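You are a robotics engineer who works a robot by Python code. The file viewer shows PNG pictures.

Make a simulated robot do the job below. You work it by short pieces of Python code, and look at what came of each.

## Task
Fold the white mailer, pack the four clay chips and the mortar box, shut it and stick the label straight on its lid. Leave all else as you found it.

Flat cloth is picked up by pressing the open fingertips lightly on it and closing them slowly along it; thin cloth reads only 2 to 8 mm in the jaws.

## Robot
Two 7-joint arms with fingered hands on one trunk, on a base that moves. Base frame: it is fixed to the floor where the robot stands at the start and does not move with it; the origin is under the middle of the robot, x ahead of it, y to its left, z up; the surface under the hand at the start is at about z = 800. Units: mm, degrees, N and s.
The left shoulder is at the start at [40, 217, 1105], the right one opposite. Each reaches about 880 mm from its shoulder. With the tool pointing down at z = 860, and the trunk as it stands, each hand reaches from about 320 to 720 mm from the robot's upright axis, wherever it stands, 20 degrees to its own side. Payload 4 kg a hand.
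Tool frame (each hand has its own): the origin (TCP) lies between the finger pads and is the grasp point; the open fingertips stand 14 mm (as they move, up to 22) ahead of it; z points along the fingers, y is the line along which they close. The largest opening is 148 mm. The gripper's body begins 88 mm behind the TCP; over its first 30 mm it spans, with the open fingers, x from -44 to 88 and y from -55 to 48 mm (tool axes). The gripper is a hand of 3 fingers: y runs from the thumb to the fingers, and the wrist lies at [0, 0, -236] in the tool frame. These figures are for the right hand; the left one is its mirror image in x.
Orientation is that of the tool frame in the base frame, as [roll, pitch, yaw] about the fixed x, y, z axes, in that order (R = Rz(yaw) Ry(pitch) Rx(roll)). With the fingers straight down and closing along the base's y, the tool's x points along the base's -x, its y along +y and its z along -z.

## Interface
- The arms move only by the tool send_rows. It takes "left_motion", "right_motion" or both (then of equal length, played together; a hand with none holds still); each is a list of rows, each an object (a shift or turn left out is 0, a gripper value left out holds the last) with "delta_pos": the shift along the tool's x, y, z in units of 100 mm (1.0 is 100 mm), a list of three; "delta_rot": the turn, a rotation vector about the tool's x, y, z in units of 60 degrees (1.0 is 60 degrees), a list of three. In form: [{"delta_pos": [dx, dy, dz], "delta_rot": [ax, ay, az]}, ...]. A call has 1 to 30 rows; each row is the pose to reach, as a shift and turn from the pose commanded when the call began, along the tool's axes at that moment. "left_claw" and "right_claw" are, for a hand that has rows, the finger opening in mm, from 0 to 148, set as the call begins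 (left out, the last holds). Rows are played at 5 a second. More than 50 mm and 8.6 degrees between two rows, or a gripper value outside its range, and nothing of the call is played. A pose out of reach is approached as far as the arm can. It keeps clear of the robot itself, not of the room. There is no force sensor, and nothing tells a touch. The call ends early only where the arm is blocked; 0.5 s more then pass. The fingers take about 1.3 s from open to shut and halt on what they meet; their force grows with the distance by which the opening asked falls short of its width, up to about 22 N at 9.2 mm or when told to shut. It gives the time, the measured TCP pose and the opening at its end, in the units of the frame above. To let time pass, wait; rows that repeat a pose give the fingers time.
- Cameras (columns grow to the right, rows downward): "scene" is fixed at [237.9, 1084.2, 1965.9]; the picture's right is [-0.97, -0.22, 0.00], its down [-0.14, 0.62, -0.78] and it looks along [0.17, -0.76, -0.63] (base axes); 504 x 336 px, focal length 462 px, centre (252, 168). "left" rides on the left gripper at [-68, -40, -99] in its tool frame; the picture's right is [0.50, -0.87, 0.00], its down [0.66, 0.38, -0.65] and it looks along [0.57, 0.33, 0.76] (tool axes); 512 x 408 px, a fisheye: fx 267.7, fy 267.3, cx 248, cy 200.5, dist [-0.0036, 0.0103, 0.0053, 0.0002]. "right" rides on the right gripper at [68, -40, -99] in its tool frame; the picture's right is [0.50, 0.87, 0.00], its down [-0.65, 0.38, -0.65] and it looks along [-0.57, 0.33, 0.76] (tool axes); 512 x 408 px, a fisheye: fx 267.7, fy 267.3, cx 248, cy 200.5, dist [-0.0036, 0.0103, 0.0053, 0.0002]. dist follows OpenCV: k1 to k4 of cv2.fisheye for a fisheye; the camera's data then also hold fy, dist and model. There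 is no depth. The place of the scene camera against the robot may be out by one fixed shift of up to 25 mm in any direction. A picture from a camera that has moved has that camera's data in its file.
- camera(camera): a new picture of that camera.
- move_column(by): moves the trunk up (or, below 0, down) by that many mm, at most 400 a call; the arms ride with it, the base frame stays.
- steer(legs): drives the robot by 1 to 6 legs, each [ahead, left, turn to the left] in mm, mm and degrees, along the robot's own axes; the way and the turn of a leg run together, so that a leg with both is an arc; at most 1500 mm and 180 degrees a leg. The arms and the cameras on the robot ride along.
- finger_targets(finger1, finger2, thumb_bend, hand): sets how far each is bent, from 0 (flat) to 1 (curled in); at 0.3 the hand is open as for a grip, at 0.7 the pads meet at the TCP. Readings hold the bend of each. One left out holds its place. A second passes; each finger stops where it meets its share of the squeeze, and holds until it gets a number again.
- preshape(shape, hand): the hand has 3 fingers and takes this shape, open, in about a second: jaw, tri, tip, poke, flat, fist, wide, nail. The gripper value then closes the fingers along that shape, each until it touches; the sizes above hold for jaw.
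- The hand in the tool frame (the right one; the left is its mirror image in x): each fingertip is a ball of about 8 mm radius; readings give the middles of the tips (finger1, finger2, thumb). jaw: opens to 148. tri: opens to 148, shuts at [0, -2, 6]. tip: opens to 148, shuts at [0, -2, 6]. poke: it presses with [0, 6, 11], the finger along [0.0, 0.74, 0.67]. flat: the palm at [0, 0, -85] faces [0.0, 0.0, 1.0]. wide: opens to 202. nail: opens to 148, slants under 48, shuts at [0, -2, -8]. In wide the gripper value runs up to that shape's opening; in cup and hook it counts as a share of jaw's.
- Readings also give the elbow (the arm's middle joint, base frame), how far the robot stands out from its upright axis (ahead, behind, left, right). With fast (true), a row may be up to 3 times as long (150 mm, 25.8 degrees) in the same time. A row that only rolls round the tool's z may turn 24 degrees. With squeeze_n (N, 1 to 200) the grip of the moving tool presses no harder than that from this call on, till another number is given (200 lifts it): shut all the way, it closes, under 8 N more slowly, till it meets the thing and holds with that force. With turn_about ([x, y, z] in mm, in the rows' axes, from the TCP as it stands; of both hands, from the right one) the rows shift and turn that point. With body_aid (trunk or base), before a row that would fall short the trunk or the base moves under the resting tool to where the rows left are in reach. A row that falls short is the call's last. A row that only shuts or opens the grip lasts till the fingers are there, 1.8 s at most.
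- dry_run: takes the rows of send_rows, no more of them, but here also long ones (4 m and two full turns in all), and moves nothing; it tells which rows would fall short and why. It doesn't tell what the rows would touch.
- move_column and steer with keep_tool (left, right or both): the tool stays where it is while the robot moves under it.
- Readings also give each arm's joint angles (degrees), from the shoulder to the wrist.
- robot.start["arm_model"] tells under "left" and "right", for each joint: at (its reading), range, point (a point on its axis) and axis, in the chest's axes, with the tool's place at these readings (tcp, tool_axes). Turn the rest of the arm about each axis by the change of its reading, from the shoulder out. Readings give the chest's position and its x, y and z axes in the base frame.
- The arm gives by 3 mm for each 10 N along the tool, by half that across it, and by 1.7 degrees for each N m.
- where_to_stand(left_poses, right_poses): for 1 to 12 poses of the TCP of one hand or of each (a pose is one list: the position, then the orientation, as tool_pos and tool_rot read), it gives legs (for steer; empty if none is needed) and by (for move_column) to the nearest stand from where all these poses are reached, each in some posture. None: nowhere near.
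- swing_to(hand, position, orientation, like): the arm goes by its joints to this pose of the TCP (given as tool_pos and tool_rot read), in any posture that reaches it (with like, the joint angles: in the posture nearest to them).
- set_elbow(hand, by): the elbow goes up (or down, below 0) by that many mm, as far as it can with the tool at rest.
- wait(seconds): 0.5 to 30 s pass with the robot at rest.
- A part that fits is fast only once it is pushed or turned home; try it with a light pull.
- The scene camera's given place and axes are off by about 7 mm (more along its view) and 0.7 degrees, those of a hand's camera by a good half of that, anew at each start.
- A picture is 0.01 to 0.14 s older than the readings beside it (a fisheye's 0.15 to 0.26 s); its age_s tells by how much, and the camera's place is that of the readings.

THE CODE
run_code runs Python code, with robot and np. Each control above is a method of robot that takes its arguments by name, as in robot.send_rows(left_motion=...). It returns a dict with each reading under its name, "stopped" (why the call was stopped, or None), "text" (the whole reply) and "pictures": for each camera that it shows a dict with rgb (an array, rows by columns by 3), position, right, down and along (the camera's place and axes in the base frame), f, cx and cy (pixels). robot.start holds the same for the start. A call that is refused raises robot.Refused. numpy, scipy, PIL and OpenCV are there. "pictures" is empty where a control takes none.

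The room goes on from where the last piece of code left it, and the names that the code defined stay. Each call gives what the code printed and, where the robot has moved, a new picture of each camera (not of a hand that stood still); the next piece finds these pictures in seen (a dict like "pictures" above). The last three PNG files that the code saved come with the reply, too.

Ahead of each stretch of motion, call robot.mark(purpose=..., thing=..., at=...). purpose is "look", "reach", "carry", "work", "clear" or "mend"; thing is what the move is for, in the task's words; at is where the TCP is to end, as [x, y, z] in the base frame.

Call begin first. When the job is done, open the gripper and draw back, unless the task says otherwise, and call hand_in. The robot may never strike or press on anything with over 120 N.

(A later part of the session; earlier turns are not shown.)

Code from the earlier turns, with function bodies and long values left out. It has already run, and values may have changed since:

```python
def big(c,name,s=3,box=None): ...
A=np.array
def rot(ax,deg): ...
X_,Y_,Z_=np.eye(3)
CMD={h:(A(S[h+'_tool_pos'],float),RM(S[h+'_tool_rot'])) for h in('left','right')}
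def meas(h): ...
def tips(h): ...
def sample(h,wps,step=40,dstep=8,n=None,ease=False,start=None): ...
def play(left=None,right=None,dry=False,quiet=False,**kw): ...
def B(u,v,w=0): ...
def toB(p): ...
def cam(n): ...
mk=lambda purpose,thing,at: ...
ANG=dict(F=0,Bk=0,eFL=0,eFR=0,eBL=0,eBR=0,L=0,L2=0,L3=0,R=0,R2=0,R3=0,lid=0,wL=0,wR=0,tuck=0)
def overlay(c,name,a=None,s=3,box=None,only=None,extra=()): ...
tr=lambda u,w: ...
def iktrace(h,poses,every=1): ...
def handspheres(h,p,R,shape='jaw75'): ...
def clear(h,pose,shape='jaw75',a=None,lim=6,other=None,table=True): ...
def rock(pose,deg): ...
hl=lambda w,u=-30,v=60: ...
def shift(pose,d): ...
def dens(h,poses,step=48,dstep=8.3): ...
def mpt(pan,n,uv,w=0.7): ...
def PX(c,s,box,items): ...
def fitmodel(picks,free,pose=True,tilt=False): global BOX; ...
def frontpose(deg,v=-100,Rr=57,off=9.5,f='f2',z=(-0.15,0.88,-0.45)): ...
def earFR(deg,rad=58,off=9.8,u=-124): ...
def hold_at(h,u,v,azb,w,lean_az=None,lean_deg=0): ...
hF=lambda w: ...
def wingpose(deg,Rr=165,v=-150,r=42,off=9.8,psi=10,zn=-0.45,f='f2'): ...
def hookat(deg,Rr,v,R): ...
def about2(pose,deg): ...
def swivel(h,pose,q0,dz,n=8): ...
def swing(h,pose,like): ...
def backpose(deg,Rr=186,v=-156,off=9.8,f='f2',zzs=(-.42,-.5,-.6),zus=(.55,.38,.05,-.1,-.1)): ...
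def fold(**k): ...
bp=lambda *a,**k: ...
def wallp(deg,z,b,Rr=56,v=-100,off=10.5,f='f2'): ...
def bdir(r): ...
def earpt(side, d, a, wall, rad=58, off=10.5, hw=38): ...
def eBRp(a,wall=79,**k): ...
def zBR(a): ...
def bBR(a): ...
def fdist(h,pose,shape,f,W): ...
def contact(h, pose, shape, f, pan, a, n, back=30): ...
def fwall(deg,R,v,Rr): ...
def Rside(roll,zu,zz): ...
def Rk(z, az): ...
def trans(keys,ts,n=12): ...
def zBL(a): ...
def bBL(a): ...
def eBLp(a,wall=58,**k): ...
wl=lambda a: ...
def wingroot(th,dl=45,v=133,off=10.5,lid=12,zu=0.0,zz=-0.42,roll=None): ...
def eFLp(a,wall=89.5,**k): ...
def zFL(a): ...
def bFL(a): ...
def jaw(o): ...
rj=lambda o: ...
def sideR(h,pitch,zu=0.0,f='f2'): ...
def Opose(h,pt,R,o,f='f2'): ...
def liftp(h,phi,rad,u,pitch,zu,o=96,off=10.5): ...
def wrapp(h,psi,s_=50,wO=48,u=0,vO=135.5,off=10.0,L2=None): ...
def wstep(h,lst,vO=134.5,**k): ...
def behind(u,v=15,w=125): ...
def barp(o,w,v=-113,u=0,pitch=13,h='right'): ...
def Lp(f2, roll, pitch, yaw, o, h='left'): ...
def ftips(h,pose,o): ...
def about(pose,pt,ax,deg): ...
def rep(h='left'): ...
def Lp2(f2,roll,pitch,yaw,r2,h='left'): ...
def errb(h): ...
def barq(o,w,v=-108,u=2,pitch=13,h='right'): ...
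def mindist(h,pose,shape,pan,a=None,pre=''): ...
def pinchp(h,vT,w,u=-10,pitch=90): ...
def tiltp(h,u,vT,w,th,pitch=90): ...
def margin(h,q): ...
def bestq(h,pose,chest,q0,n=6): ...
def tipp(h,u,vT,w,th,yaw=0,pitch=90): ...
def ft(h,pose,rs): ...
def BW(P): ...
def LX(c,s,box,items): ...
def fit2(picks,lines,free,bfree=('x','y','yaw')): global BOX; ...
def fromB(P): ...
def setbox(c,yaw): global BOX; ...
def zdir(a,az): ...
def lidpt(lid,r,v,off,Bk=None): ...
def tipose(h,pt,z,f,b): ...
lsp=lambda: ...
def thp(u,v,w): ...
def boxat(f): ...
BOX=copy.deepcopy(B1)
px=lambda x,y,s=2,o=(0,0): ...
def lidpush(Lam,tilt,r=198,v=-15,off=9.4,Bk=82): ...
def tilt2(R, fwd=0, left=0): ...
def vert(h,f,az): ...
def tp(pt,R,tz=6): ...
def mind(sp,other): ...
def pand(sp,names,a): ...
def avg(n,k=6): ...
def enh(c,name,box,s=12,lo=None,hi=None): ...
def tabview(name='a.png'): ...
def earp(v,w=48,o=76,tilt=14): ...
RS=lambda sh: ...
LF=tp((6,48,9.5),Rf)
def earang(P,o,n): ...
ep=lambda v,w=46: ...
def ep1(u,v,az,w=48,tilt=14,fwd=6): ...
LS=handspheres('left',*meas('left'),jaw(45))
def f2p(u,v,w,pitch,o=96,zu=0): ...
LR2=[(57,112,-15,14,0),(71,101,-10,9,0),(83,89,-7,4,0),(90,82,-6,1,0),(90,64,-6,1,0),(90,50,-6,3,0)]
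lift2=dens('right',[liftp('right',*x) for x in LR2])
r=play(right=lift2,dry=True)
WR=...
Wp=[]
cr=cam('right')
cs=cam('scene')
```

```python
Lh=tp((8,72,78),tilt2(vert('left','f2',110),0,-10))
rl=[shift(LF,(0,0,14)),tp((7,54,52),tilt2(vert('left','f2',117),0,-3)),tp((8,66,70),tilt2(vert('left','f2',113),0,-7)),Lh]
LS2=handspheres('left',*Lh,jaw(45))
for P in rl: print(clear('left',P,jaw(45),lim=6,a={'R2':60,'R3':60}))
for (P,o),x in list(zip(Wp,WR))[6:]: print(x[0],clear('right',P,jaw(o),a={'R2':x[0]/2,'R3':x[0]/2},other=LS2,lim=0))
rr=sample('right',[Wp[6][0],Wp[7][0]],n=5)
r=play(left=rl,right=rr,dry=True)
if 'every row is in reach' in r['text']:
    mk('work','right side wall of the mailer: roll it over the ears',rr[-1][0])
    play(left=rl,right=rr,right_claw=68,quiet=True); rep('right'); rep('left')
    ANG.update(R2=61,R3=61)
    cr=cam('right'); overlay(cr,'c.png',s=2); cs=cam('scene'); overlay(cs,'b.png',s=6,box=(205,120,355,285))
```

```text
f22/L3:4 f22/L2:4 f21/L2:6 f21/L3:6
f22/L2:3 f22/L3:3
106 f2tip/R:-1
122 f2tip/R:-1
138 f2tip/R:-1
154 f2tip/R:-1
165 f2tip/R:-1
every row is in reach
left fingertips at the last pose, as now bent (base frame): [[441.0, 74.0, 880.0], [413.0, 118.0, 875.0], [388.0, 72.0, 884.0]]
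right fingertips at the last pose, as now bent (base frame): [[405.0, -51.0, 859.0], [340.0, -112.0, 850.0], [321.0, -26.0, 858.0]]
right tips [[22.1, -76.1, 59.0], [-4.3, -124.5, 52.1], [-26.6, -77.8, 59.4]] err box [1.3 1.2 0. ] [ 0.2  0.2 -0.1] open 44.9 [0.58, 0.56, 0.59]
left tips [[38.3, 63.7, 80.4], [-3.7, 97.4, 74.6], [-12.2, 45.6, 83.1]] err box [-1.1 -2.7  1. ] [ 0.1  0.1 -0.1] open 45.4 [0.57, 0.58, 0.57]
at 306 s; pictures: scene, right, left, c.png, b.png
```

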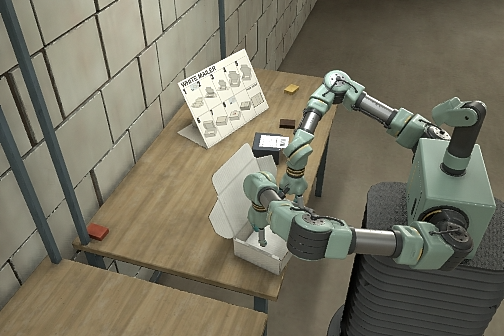

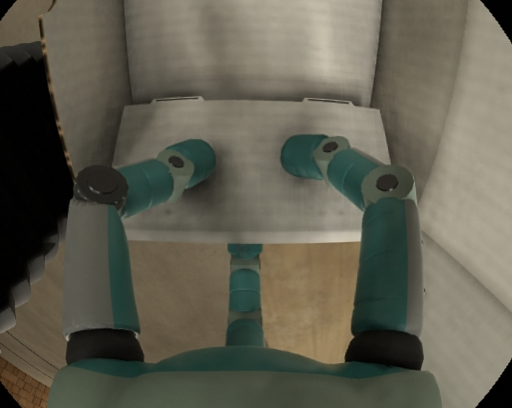

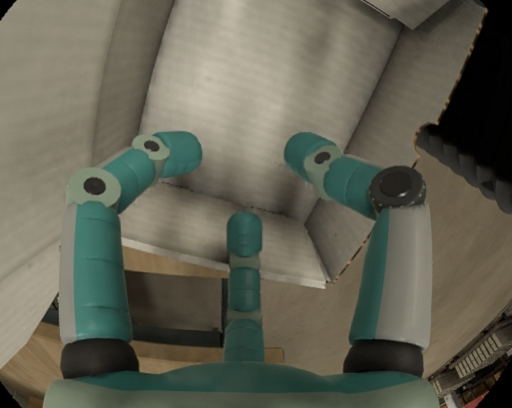

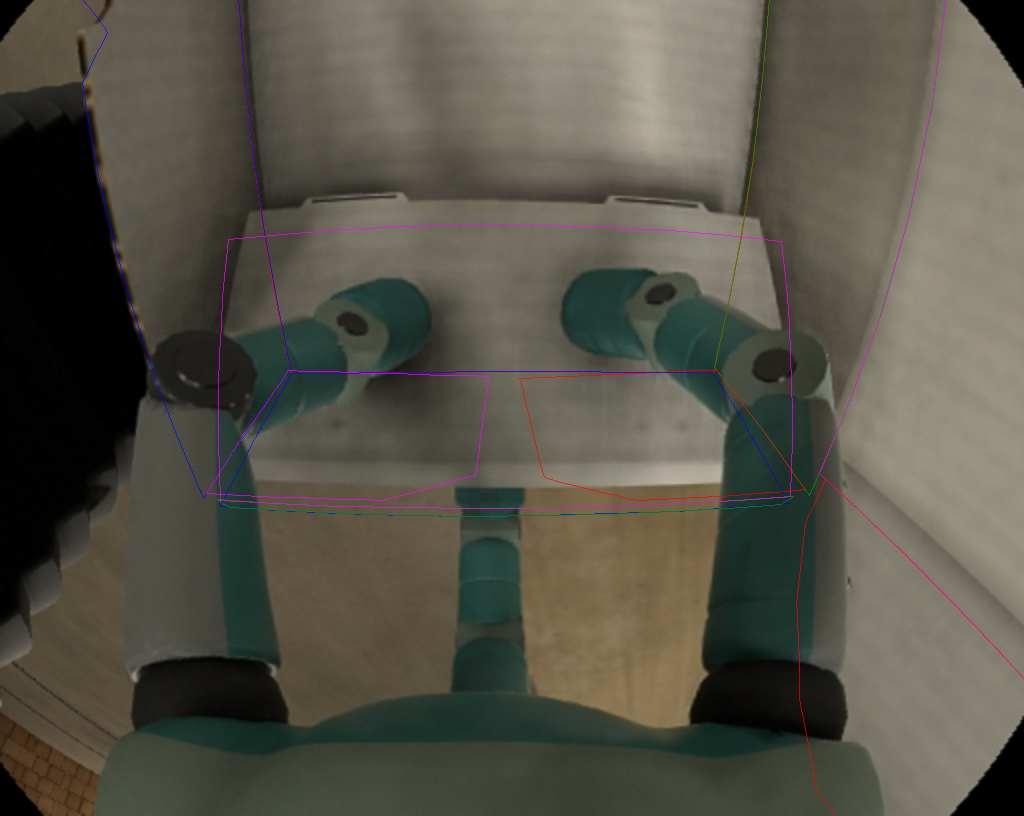

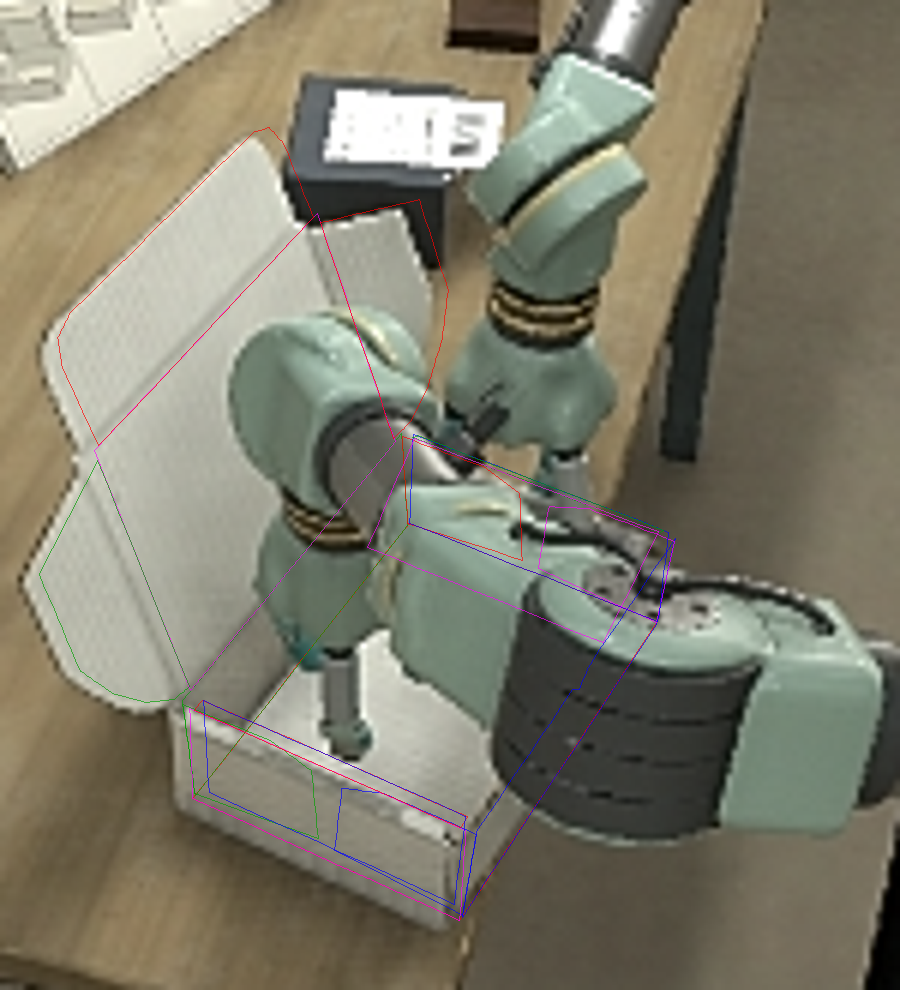

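```python
cl=cam('left')
setbox(B(2,10,0),BOX['yaw']); ANG.update(R2=62,R3=66)
picks=[(cr,'R3',(-75.3,-275.5),px(249,213)),(cr,'R3',(75.3,-275.5),px(759,217)),(cr,'F',(-154,-10.7),px(88,78)),(cr,'F',(-154,10.7),px(80,33)),
       (cl,'base',(-82,118),px(305,227,1)),(cl,'L',(-82,197.5),px(326,287,1)),(cl,'F',(-154,-10.7),px(421,127,1)),(cs,'base',(-82,125),px(445,930,6,(205,120))),(cs,'base',(82,125),px(180,805,6,(205,120)))]
lines=[(cr,'R',((-82,-197.5),(82,-197.5)),px(560,486)),(cr,'base',((82,-122),(82,122)),px(762,60)),(cr,'base',((-82,-122),(-82,122)),px(252,80)),(cr,'F',((-154,-122),(-154,122)),px(125,270))]
fit2(picks,lines,['R3'])
overlay(cr,'c.png',s=2); overlay(cl,'b.png',s=2); rep('right')
```

```text
c [390.4  33.1] T [-206.9   41.4] {'yaw': -17.0} {'R3': 70.4}
res [ 3.9  7.3 21.2 47.6  5.9  3.1 12.1  1.3  1.4] [ 0.1 -2.8  1.4 -1.1]
right tips [[20.0, -87.0, 59.0], [-6.9, -135.1, 52.1], [-28.7, -88.2, 59.4]] err box [1.3 1.2 0. ] [ 0.2  0.2 -0.1] open 44.9 [0.58, 0.56, 0.59]
at 306 s; pictures: c.png, b.png
```

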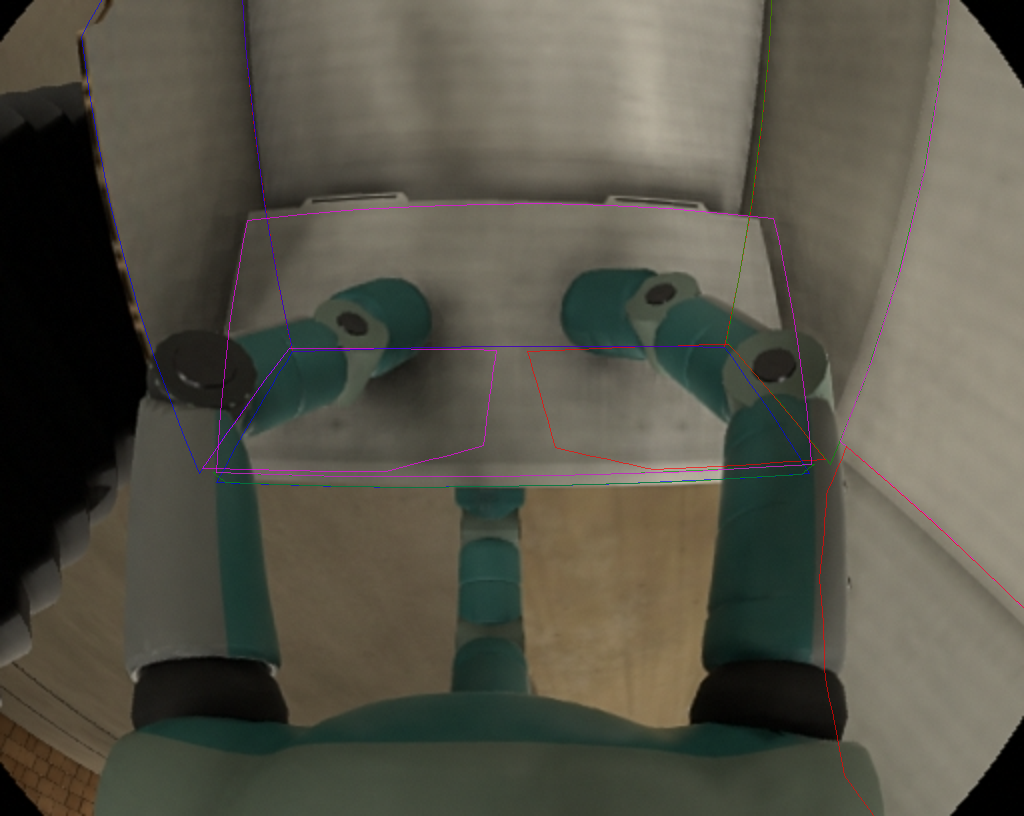

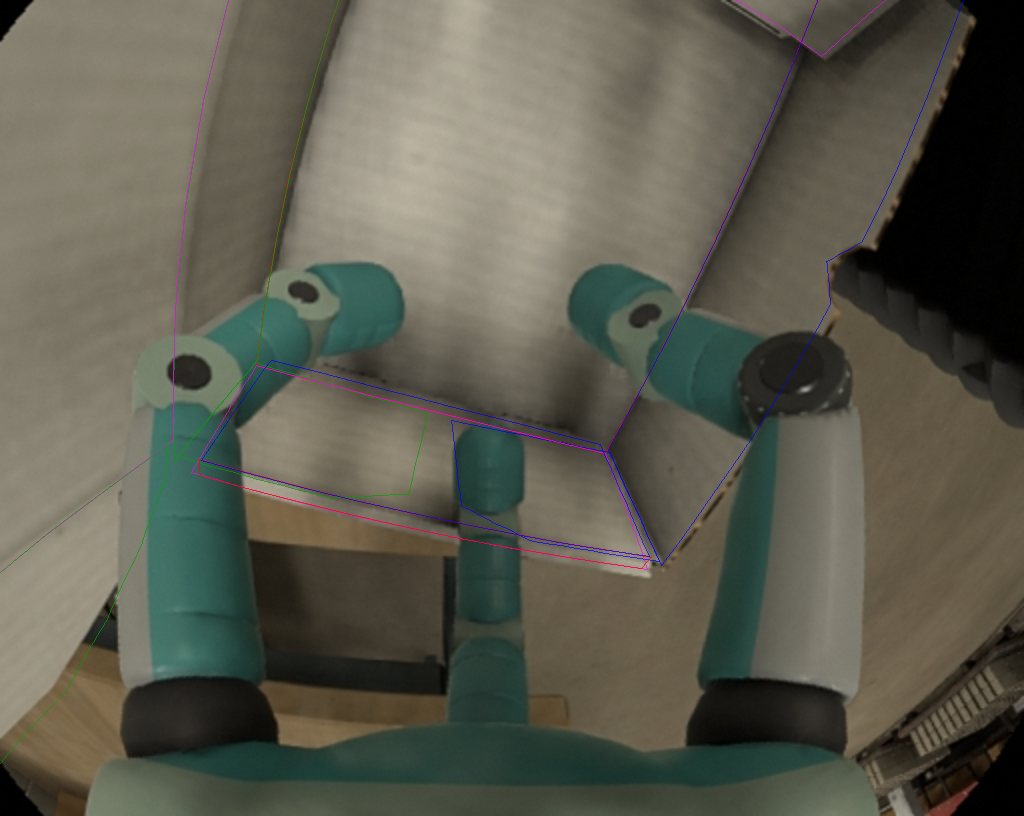

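```python
LS=handspheres('left',*meas('left'),jaw(45))
Pa=tiltp('right',-5,112,49,8,pitch=88); Pb=tiltp('right',-5,120,43,20); Pc=tiltp('right',-5,122.5,39,30)
for P,o,ps in((Pa,26,155),(Pb,12,175),(Pc,10,180)): print(toB(P[0]),clear('right',P,jaw(o),a={'R2':70,'R3':ps-70},other=LS,lim=4))
rows=dens('right',[Pa,Pb,Pc]); r=play(right=rows,dry=True)
if 'every row is in reach' in r['text']:
    mk('work','right side wall of the mailer: press the inner wall against the ears',Pc[0])
    play(right=sample('right',[Pa],n=3),right_claw=26,quiet=True); rep('right')
    cr=cam('right'); overlay(cr,'c.png',s=2,a={'R2':65,'R3':90})
```

```text
[  -5.8 -112.2   54.9] thtip/R3:-7 f1tip/R3:-5 th2/R3:-4 f2tip/R:-2 f12/R3:-1 f2tip/eFR:1 f22/R:2
[  -7.1 -120.    48.6] thtip/R3:-8 f1tip/R3:-7 th2/R3:-6 f12/R3:-5 f2tip/R:-0 thtip/eFR:0 f1tip/eBR:0 th2/eFR:2 f12/eBR:2 f2tip/eFR:2 f1tip/R:3 thtip/R:3 th1/R3:3 f22/R:3
[  -8.  -122.5   44.2] f1tip/R3:-7 thtip/R3:-7 f12/R3:-6 th2/R3:-6 thtip/eFR:-3 f1tip/eBR:-2 th2/eFR:-1 f12/eBR:-0 f1tip/R:-0 thtip/R:-0 f2tip/R:1 f12/R:1 th2/R:1 f11/R3:2 th1/R3:2 f11/R2:2 f2tip/eFR:4
every row is in reach
right fingertips at the last pose, as now bent (base frame): [[376.0, -75.0, 852.0], [341.0, -115.0, 838.0], [336.0, -64.0, 828.0]]
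right tips [[-1.0, -104.7, 61.1], [-3.6, -131.2, 53.4], [-14.6, -104.3, 56.0]] err box [0.6 2.5 2.8] [ 0.5 -0.1  0. ] open 28.3 [0.73, 0.64, 0.65]
at 308 s; pictures: scene, right, c.png
```

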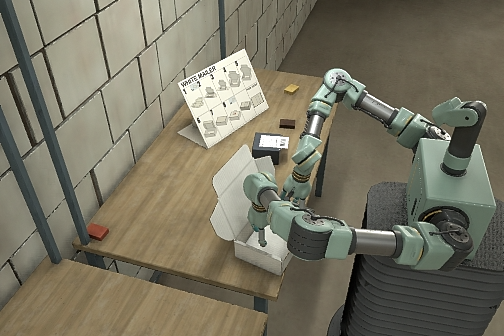

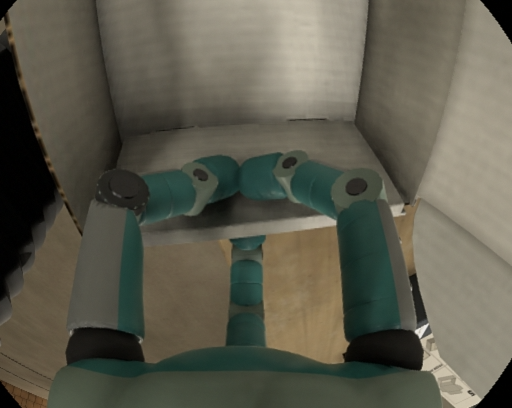

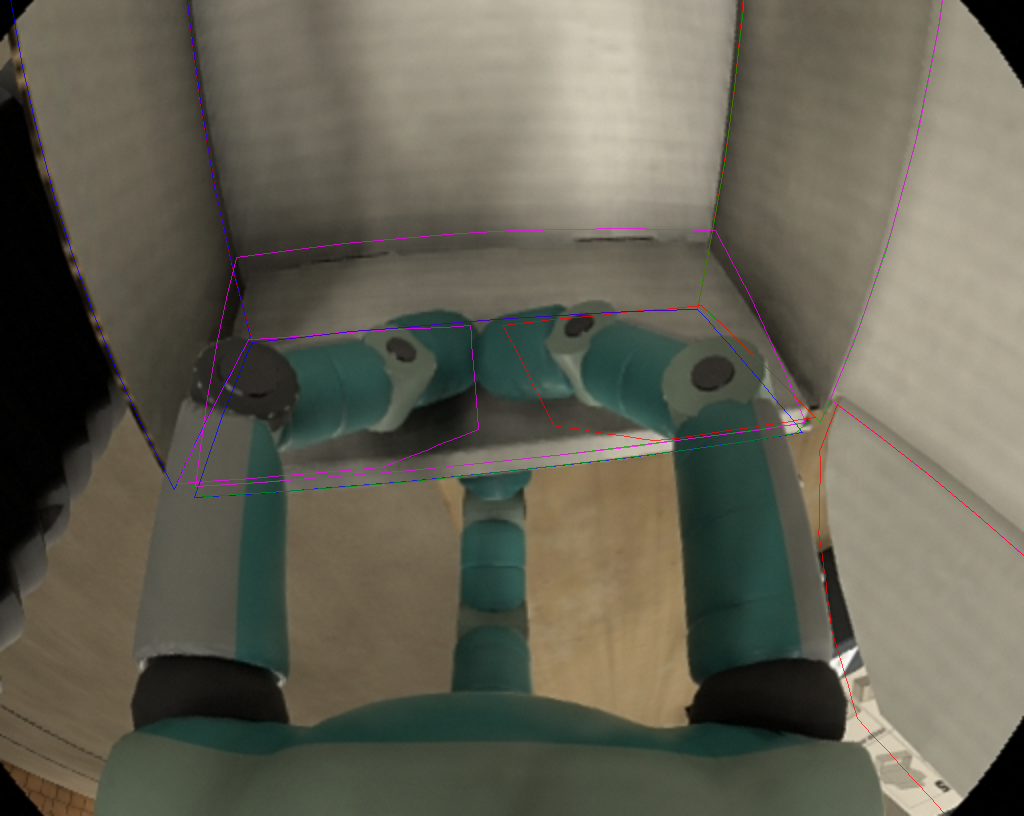

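```python
setbox(B(0,2.5,0),BOX['yaw'])
Pd=[tiltp('right',-5,112,52,8,pitch=88),tiltp('right',-5,109,46,13),tiltp('right',-5,108,40,18),tiltp('right',-5,108,36,22)]
for P in Pd: print(ftips('right',P,46),clear('right',P,jaw(46),a={'R2':70,'R3':88},lim=3))
mk('work','right side wall of the mailer: press the inner wall against the ears',Pd[-1][0])
play(right=Pd,right_claw=46,quiet=True); rep('right')
cr=cam('right'); overlay(cr,'c.png',s=2,a={'R2':70,'R3':88})
```

```text
{'f1': array([ 21.4, -96.6,  56.3]), 'f2': array([  -4.9, -142.8,   50.9]), 'th': array([-31.5, -96.6,  48.8])} thtip/R3:0 th2/R3:3
{'f1': array([ 21. , -93.6,  52. ]), 'f2': array([  -5. , -139.9,   46. ]), 'th': array([-31. , -93.6,  40. ])} thtip/R3:-0 th2/R3:2
{'f1': array([ 20.4, -92.6,  48.3]), 'f2': array([  -5. , -138.9,   40. ]), 'th': array([-30.4, -92.6,  31.7])} thtip/R3:-2 th2/R3:0
{'f1': array([ 19.8, -92.6,  46. ]), 'f2': array([  -5. , -138.9,   36. ]), 'th': array([-29.8, -92.6,  26. ])} thtip/R3:-5 th2/R3:-2 f1tip/R3:3
right tips [[17.5, -94.8, 44.7], [-3.4, -136.7, 34.9], [-25.6, -94.4, 26.8]] err box [ 1.7 -0.5 -0.8] [-0.  -0.   0.1] open 42.4 [0.6, 0.6, 0.58]
at 310 s; pictures: scene, right, c.png
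```

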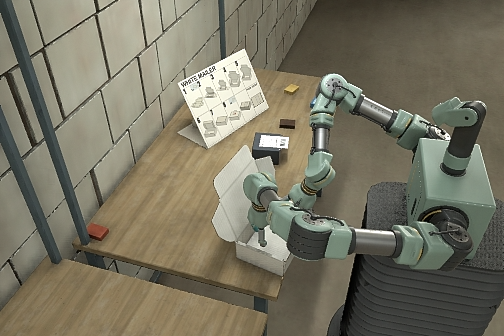

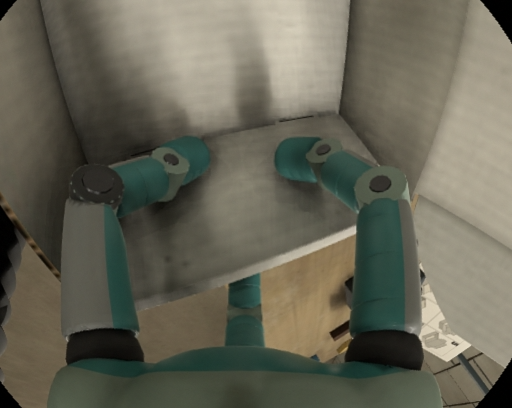

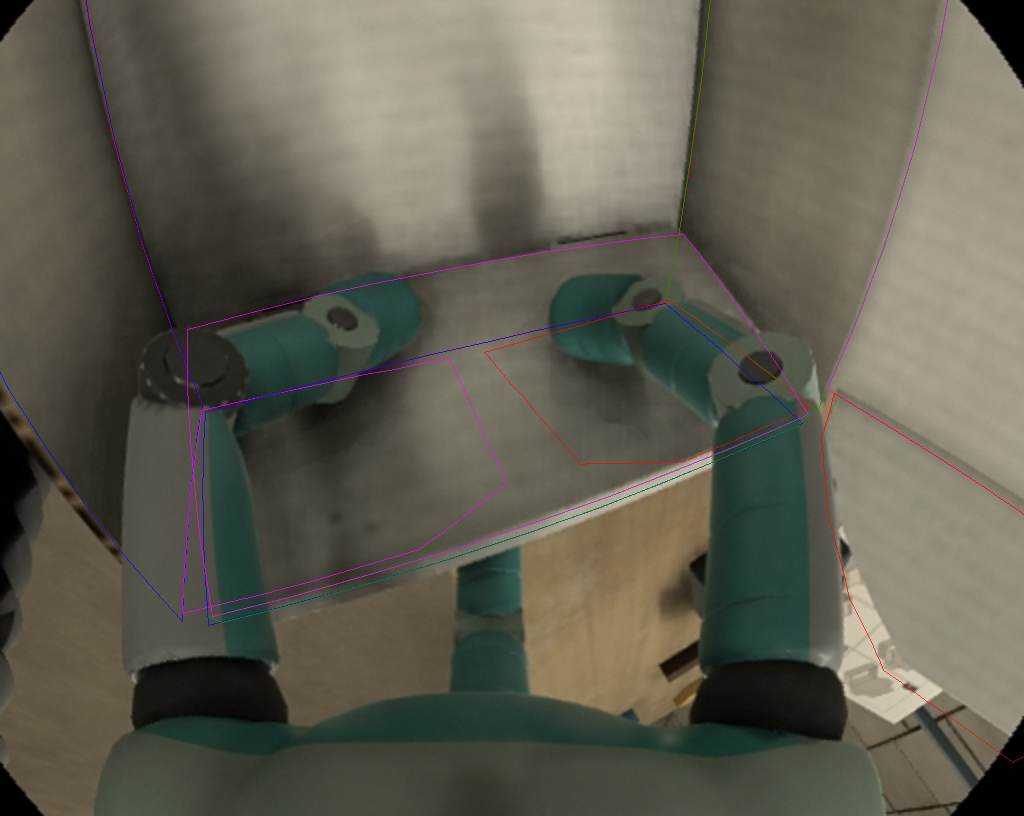

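```python
Pe=[tiltp('right',-5,115,37,25),tiltp('right',-5,121,38,28),tiltp('right',-5,122,38,30)]
play(right=Pe,right_claw=5,quiet=True); rep('right')
cr=cam('right'); overlay(cr,'c.png',s=2,a={'R2':65,'R3':115}); cs=cam('scene'); overlay(cs,'b.png',s=6,box=(205,120,355,285),a={'R2':65,'R3':115})
```

```text
right tips [[-6.7, -114.5, 46.4], [-4.6, -140.0, 39.8], [-16.5, -115.5, 38.1]] err box [ 0.8  0.4 -0.1] [ 0.4  0.1 -0.1] open 29.2 [0.74, 0.65, 0.64]
at 312 s; pictures: scene, right, c.png, b.png
```

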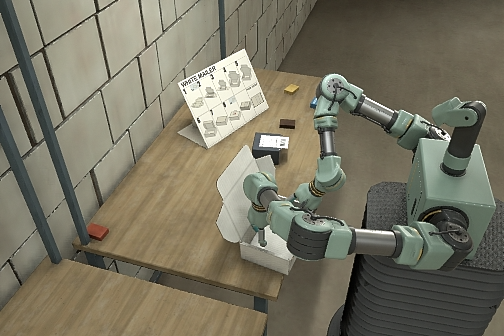

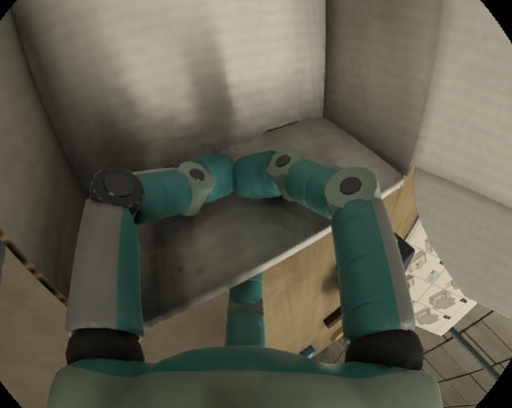

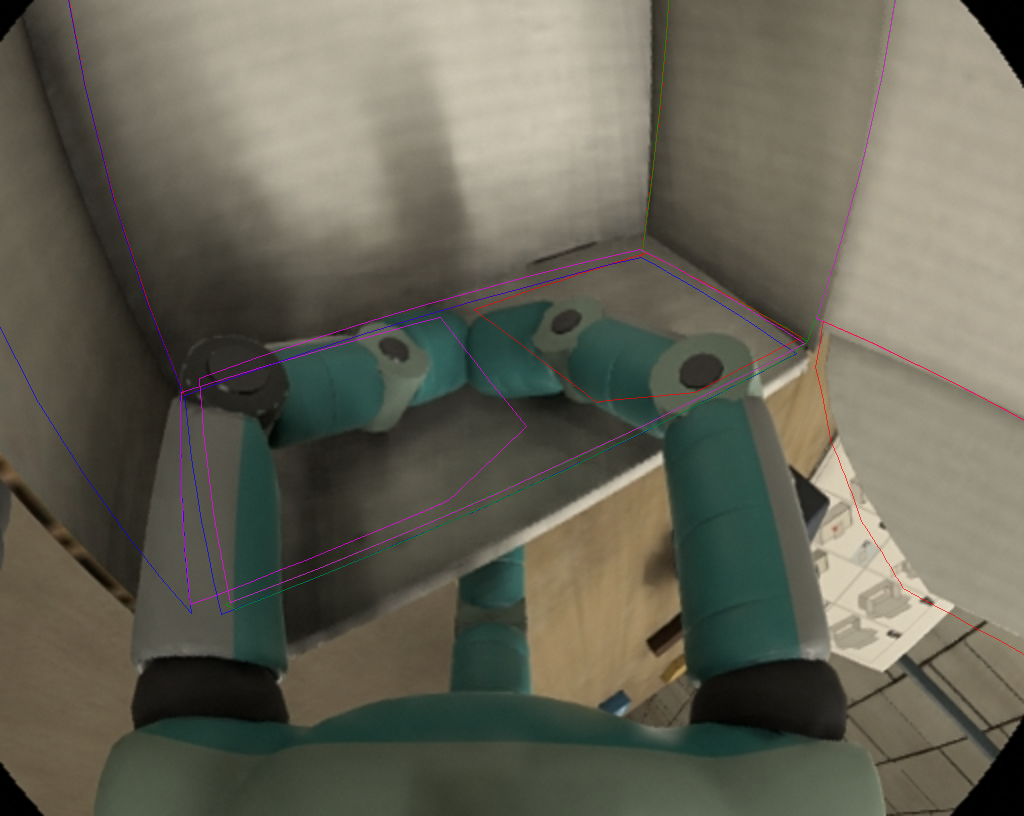

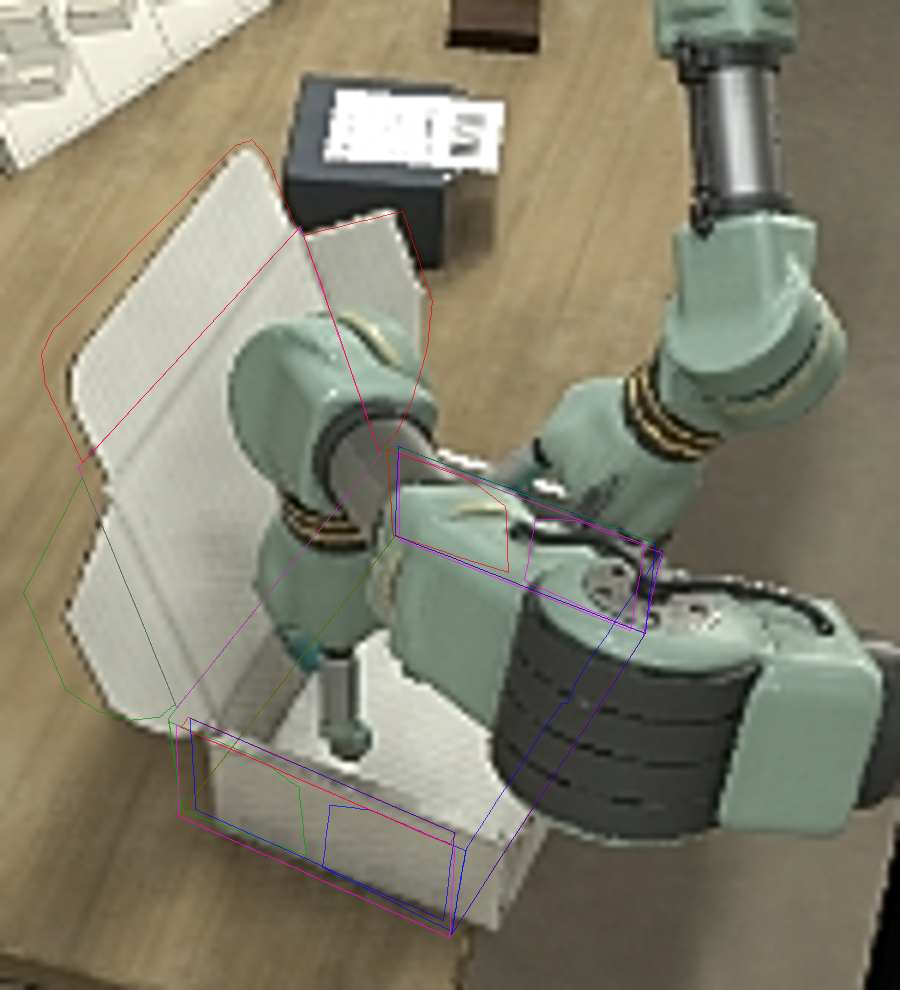

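```python
cl=cam('left'); big(cl,'b.png',2); enh(cr,'a.png',(250,100,330,145),12)
pinR=tips('right').mean(0)
setbox(pinR-rot(Z_,-12)@A([-9,-121,0.]),-12); ANG.update(R=84,R2=70,R3=105)
picks=[(cs,'base',(-82,125),px(497,930,6,(205,120))),(cs,'tuck',(379,-90),px(248,146,6,(205,120))),(cs,'wL',(284,180),px(68,613,6,(205,120))),(cr,'lid',(154.5,-114),px(832,337)),(cr,'R3',(75.3,-275.5),px(647,235))]
lines=[(cr,'base',((82,-122),(82,122)),px(652,60)),(cr,'base',((82,-122),(82,122)),px(652,200)),(cr,'base',((-82,-122),(-82,122)),px(45,80)),(cr,'base',((-82,-122),(-82,122)),px(130,300)),(cr,'F',((-154,-122),(-154,122)),px(60,530)),
 (cr,'R2',((-79,-203),(79,-203)),px(600,495)),(cr,'R2',((-79,-203),(79,-203)),px(350,622))]
fit2(picks,lines,['R','R3'],bfree=('x','y','yaw','roll'))
overlay(cr,'c.png',s=2); overlay(cl,'b.png',s=2); rep('right'); print(BOX)
```

```text
c [378.3  27.3] T [-218.5   34.7] {'yaw': -12.8, 'roll': 0.7} {'R': 85.8, 'R3': 99.2}
res [ 1.   0.8  2.5 11.7  2. ] [ -0.2   3.6   0.5   0.4 -11.5   0.3  -0.6]
right tips [[-4.5, -102.9, 46.4], [-4.2, -128.5, 39.8], [-14.3, -103.2, 38.1]] err box [ 0.8  0.3 -0.1] [ 0.4  0.1 -0.1] open 29.2 [0.74, 0.65, 0.64]
{'c': array([378.3,  27.3, 800. ]), 'yaw': np.float64(-12.803179896651935), 'roll': np.float64(0.7338701630312952), 'tilt': 0}
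at 312 s; pictures: a.png, c.png, b.png
```

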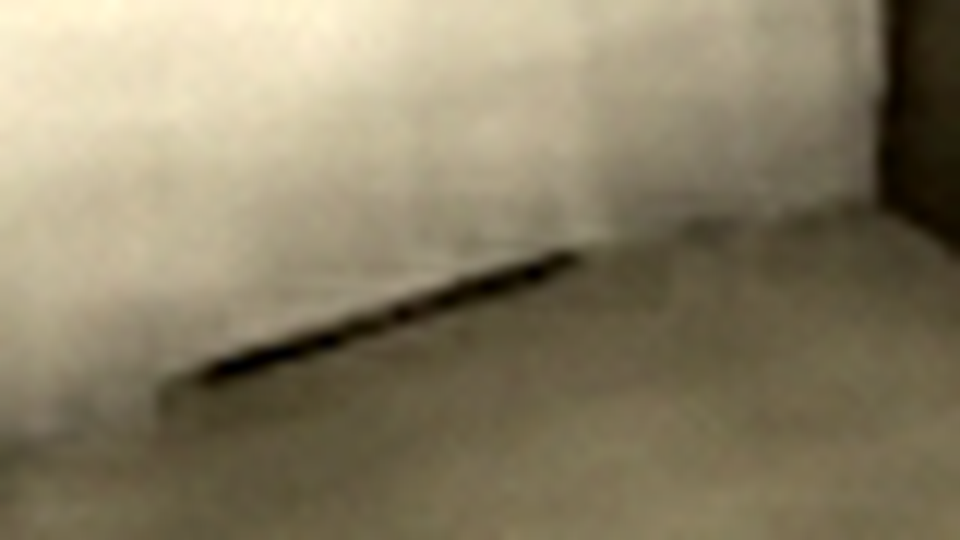

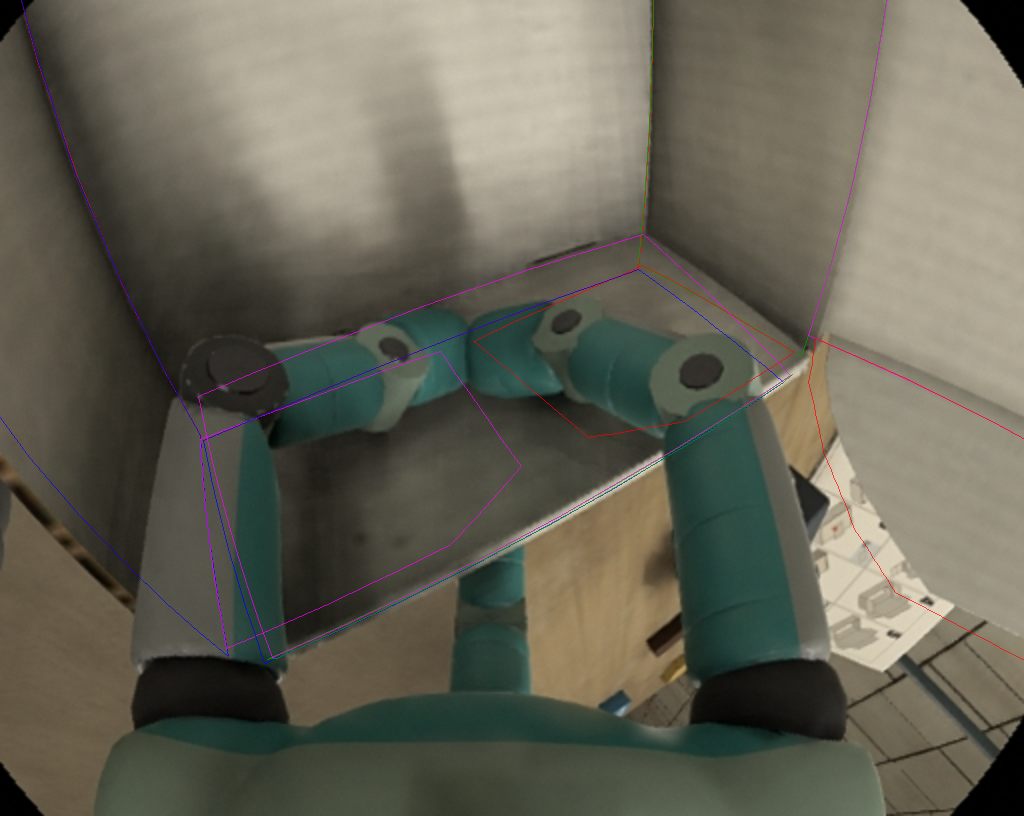

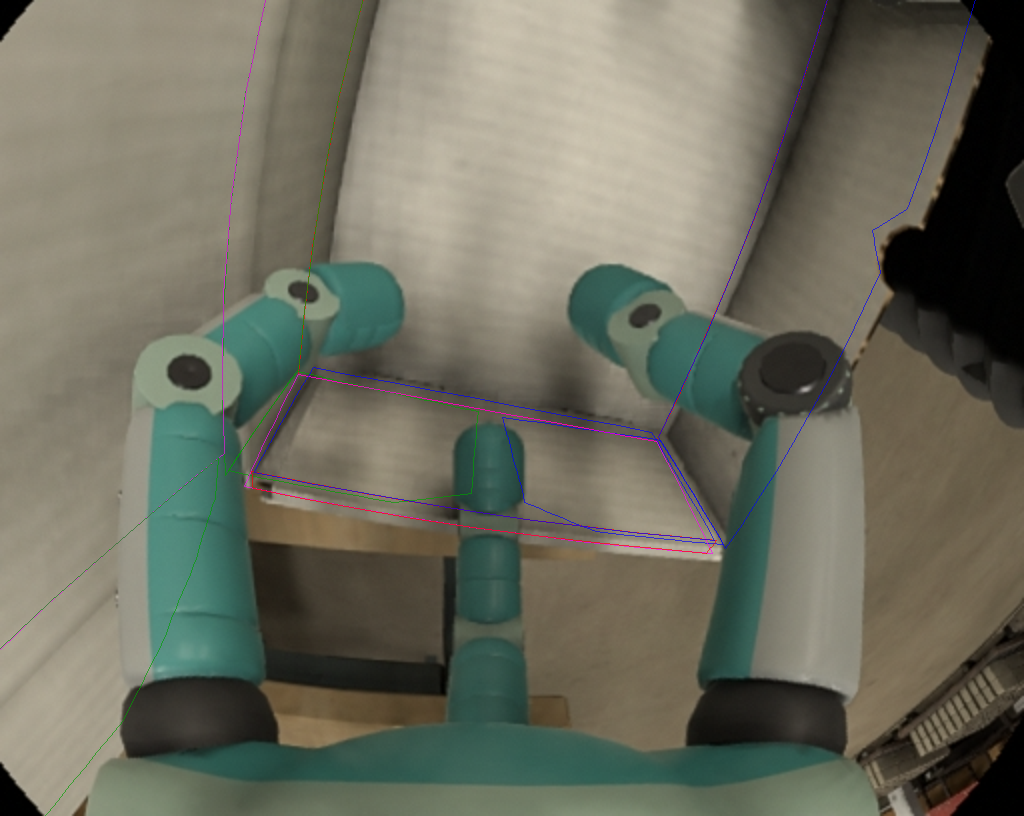

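```python
BOX['ful']=-45
picks=[(cs,'base',(-82,125),px(497,930,6,(205,120))),(cs,'tuck',(379,-90),px(248,146,6,(205,120))),(cs,'wL',(284,180),px(68,613,6,(205,120))),(cr,'lid',(154.5,-114),px(830,337)),(cr,'R3',(75.3,-275.5),px(647,235)),
 (cl,'L',(-82,197.5),px(722,559)),(cl,'L',(82,197.5),px(262,500)),(cl,'F',(-154,-10.7),px(922,228)),(cl,'F',(-154,-122.5),px(990,38))]
picks=picks[:-1]
lines=[(cr,'base',((82,-122),(82,122)),px(652,60)),(cr,'base',((82,-122),(82,122)),px(652,200)),(cr,'base',((-82,-122),(-82,122)),px(45,80)),(cr,'base',((-82,-122),(-82,122)),px(130,300)),(cr,'F',((-154,-122),(-154,122)),px(60,530)),
 (cr,'R2',((-79,-203),(79,-203)),px(600,495)),(cr,'R2',((-79,-203),(79,-203)),px(350,622)),(cl,'base',((82,-122),(82,122)),px(358,80)),(cl,'base',((-82,-122),(-82,122)),px(800,130)),(cl,'F',((-154,-122),(-154,122)),px(965,125)),(cl,'Bk',((154.5,-122),(154.5,122)),px(275,120))]
fit2(picks,lines,['R','R3','F','Bk','lid'],bfree=('x','y','yaw','roll','tilt'))
overlay(cr,'c.png',s=2); overlay(cl,'b.png',s=2); overlay(cs,'a.png',s=6,box=(205,120,355,285)); rep('right'); print(BOX)
```

```text
c [377.1  30.8] T [-220.    38.1] {'yaw': -11.7, 'roll': 0.6, 'tilt': 1.3} {'R': 84.2, 'R3': 102.4, 'F': 82.4, 'Bk': 88.8, 'lid': -21.0}
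res [ 1.2  1.   2.1 10.   0.   2.2  3.   4.4] [-1.7  1.2  3.1  1.   2.8 -0.3  0.2 -4.7 -5.2 -6.  -0.4]
right tips [[-4.5, -106.0, 46.4], [-4.7, -131.6, 39.8], [-14.3, -106.0, 38.1]] err box [ 0.8  0.3 -0.1] [ 0.4  0.  -0.1] open 29.2 [0.74, 0.65, 0.64]
{'c': array([377.1,  30.8, 800. ]), 'yaw': np.float64(-11.729169001600235), 'roll': np.float64(0.5913461881512893), 'tilt': np.float64(1.259983873350119), 'ful': -45}
at 312 s; pictures: c.png, b.png, a.png
```

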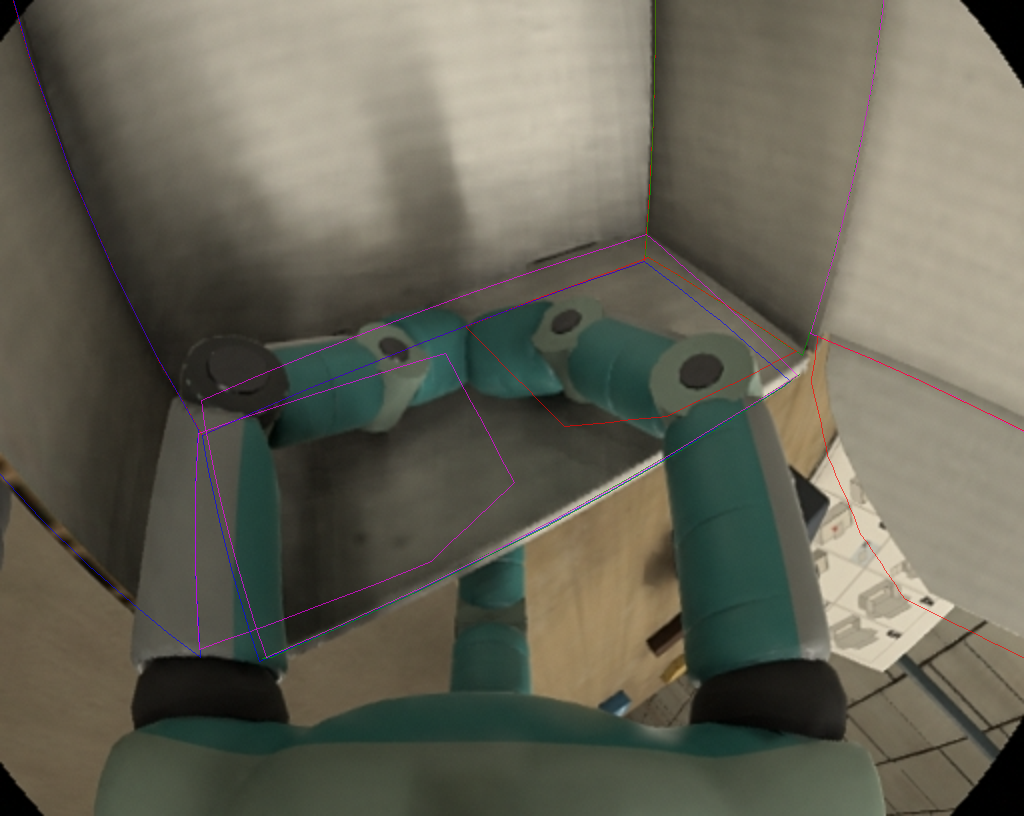

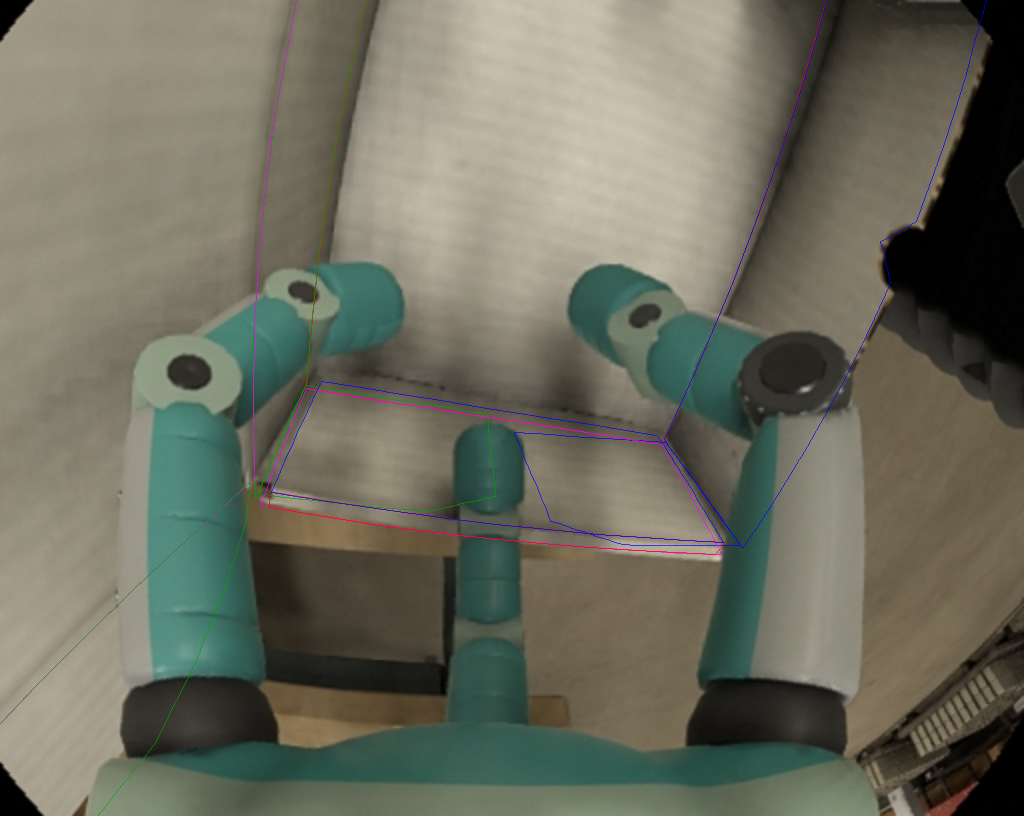

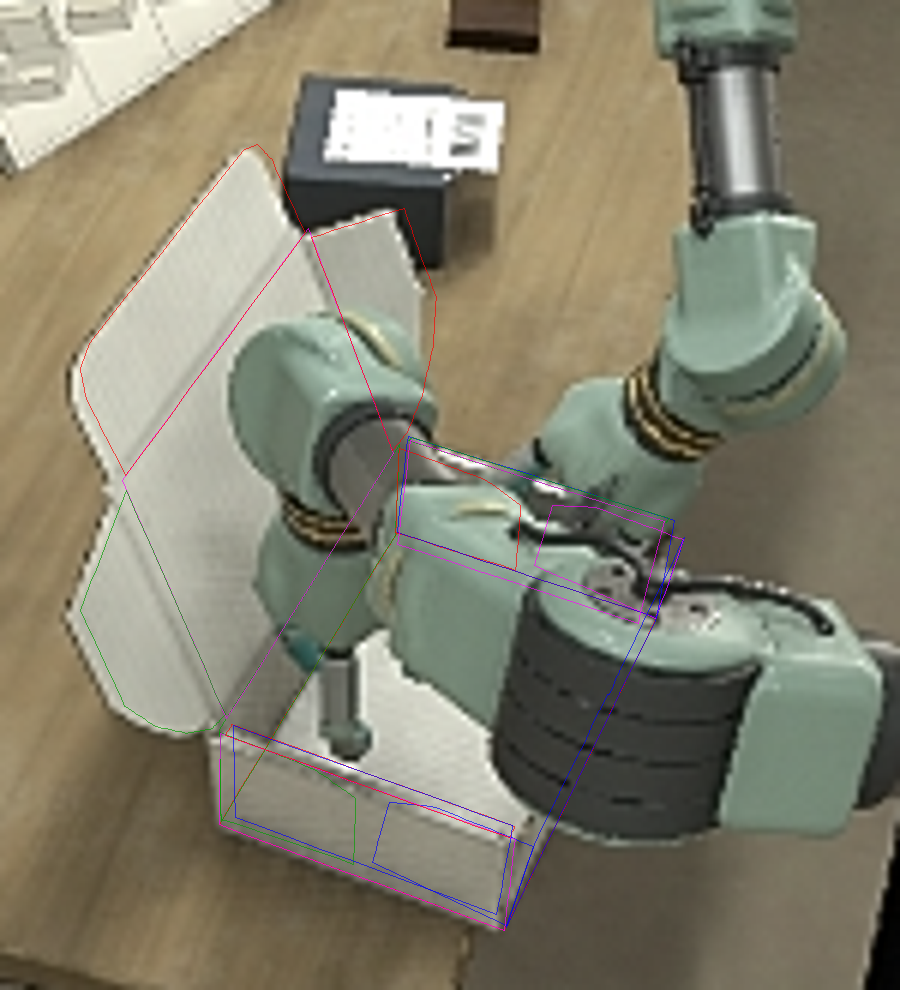

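```python
setbox((377.5,30.5),-12); ANG.update(F=85,Bk=85.5,lid=-16,R=88,R2=55,R3=67)
Rf=vert('left','f2',124); LF=tp((10,50,12),Rf); LS=handspheres('left',*LF,jaw(45))
print('LF',clear('left',LF,jaw(45),lim=5), toB(CMD['left'][0]))
rl=sample('left',[tp((10,54,55),Rf),LF],n=4,ease=True)+[shift(LF,(0,0,-9))]
for P in rl: print(toB(P[0]),clear('left',P,jaw(45),lim=4,other=handspheres('right',*meas('right'),jaw(15)),table=False))
Pw,o,pitch=wrapp('right',121,s_=44,wO=52,u=-5,vO=135,L2=54); print(o,pitch,toB(Pw[0]))
rr=sample('right',[tiltp('right',-5,110,44,20),tiltp('right',-5,102,50,9,pitch=85),Pw],n=6)
for P,oo in zip(rr,(25,40,50,58,60,60)): print(ftips('right',P,oo),clear('right',P,jaw(oo),lim=0,a={'R2':70,'R3':90},other=LS))
print(clear('right',Pw,jaw(o),lim=4,other=LS))
```

```text
LF f1tip/base:2 f2tip/base:2 thtip/base:2 f1tip/table:5 f2tip/table:5 thtip/table:5 [25.  66.6 83.9]
[20.8 63.1 77.5] 
[13.9 57.2 66.9] 
[10.  51.9 38.3] 
[10. 50. 18.] f1tip/base:2 f2tip/base:2 thtip/base:2
[10. 50.  9.] f1tip/base:-7 f2tip/base:-7 thtip/base:-7 f12/base:-3 f22/base:-3 th2/base:-3
63.84365272739052 79.14379303634212 [ -5.  -97.1  65.4]
{'f1': array([  12.3, -102.1,   48.5]), 'f2': array([  -5.1, -132.1,   41.1]), 'th': array([ -19.8, -100.8,   33.5])} thtip/R3:-7 th2/R3:-4 f2tip/R:-4 f1tip/R3:-3 f22/R:-1
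{'f1': array([ 17.7, -96. ,  52.3]), 'f2': array([  -5. , -137.8,   44. ]), 'th': array([-27.7, -96. ,  35.9])} thtip/R3:-2
{'f1': array([ 22.4, -89.8,  54.8]), 'f2': array([  -4.7, -139. ,   45.5]), 'th': array([-32.7, -89.7,  40.3])} 
{'f1': array([ 26.2, -84.1,  56.5]), 'f2': array([  -4.5, -139.1,   46.7]), 'th': array([-36.7, -84. ,  45.9])} 
{'f1': array([ 27.5, -80.5,  59.7]), 'f2': array([  -4.7, -136.6,   49.4]), 'th': array([-37.8, -80.4,  54.3])} 
{'f1': array([ 27.8, -77.4,  63. ]), 'f2': array([  -5. , -133.1,   52.4]), 'th': array([-37.8, -77.4,  63. ])} f2tip/R:-3 f22/R:-0
f2tip/R:-1 f1tip/R3:1 thtip/R3:1 f22/R:2 f2tip/eFR:4
at 312 s; pictures: none, as the robot has not moved
```

```python
mk('mend','floor of the mailer (hold it down)',LF[0])
play(left=rl,quiet=True); rep('left')
mk('mend','right side wall of the mailer: let the stuck tabs off the floor',Pw[0])
play(right=rr,right_claw=66,quiet=True); rep('right'); rep('left')
cr=cam('right'); overlay(cr,'c.png',s=2); cl=cam('left'); overlay(cl,'b.png',s=2)
```

```text
Traceback (most recent call last):
  File "code241", line 2, in <module>
    play(left=rl,quiet=True); rep('left')
    ~~~~^^^^^^^^^^^^^^^^^^^^
  File "code6", line 44, in play
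    r=upd(robot.send_rows(**a,**kw))
          ~~~~~~~~~~~~~~~^^^^^^^^^^
Refused: row 2 steps farther than a row can; nothing moved
at 312 s; pictures: scene
```

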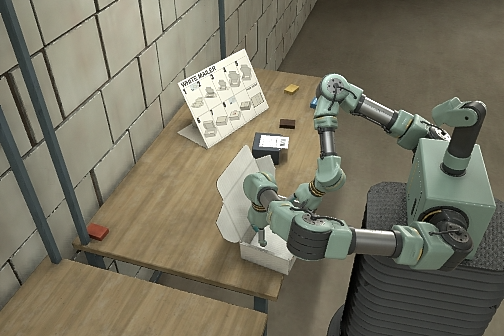

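```python
rl=sample('left',[tp((10,54,50),Rf),LF],ease=True,dstep=7)+[shift(LF,(0,0,-9))]
mk('mend','floor of the mailer (hold it down)',LF[0])
play(left=rl,quiet=True); rep('left')
rr=dens('right',rr)
mk('mend','right side wall of the mailer: let the stuck tabs off the floor',Pw[0])
play(right=rr,right_claw=66,quiet=True); rep('right'); rep('left')
cr=cam('right'); overlay(cr,'c.png',s=2); cl=cam('left'); overlay(cl,'b.png',s=2)
```

```text
left tips [[42.1, 48.1, 12.6], [-6.6, 71.8, 12.8], [-3.2, 19.2, 13.0]] err box [ 0.3 -4.1  8.8] [ 0.2 -0.4  0.1] open 47.2 [0.58, 0.58, 0.57]
right tips [[30.2, -77.3, 62.1], [-3.6, -137.2, 51.6], [-39.6, -75.6, 62.2]] err box [ 0.5 -0.5 -1. ] [ 0.2 -0.1 -0.2] open 66.1 [0.53, 0.52, 0.52]
left tips [[41.1, 50.4, 13.7], [-6.5, 73.1, 13.5], [-1.2, 21.3, 12.5]] err box [ 1.2 -1.8 10.1] [ 0.2 -0.3  0.2] open 43.3 [0.58, 0.58, 0.58]
at 316 s; pictures: scene, right, left, c.png, b.png
```

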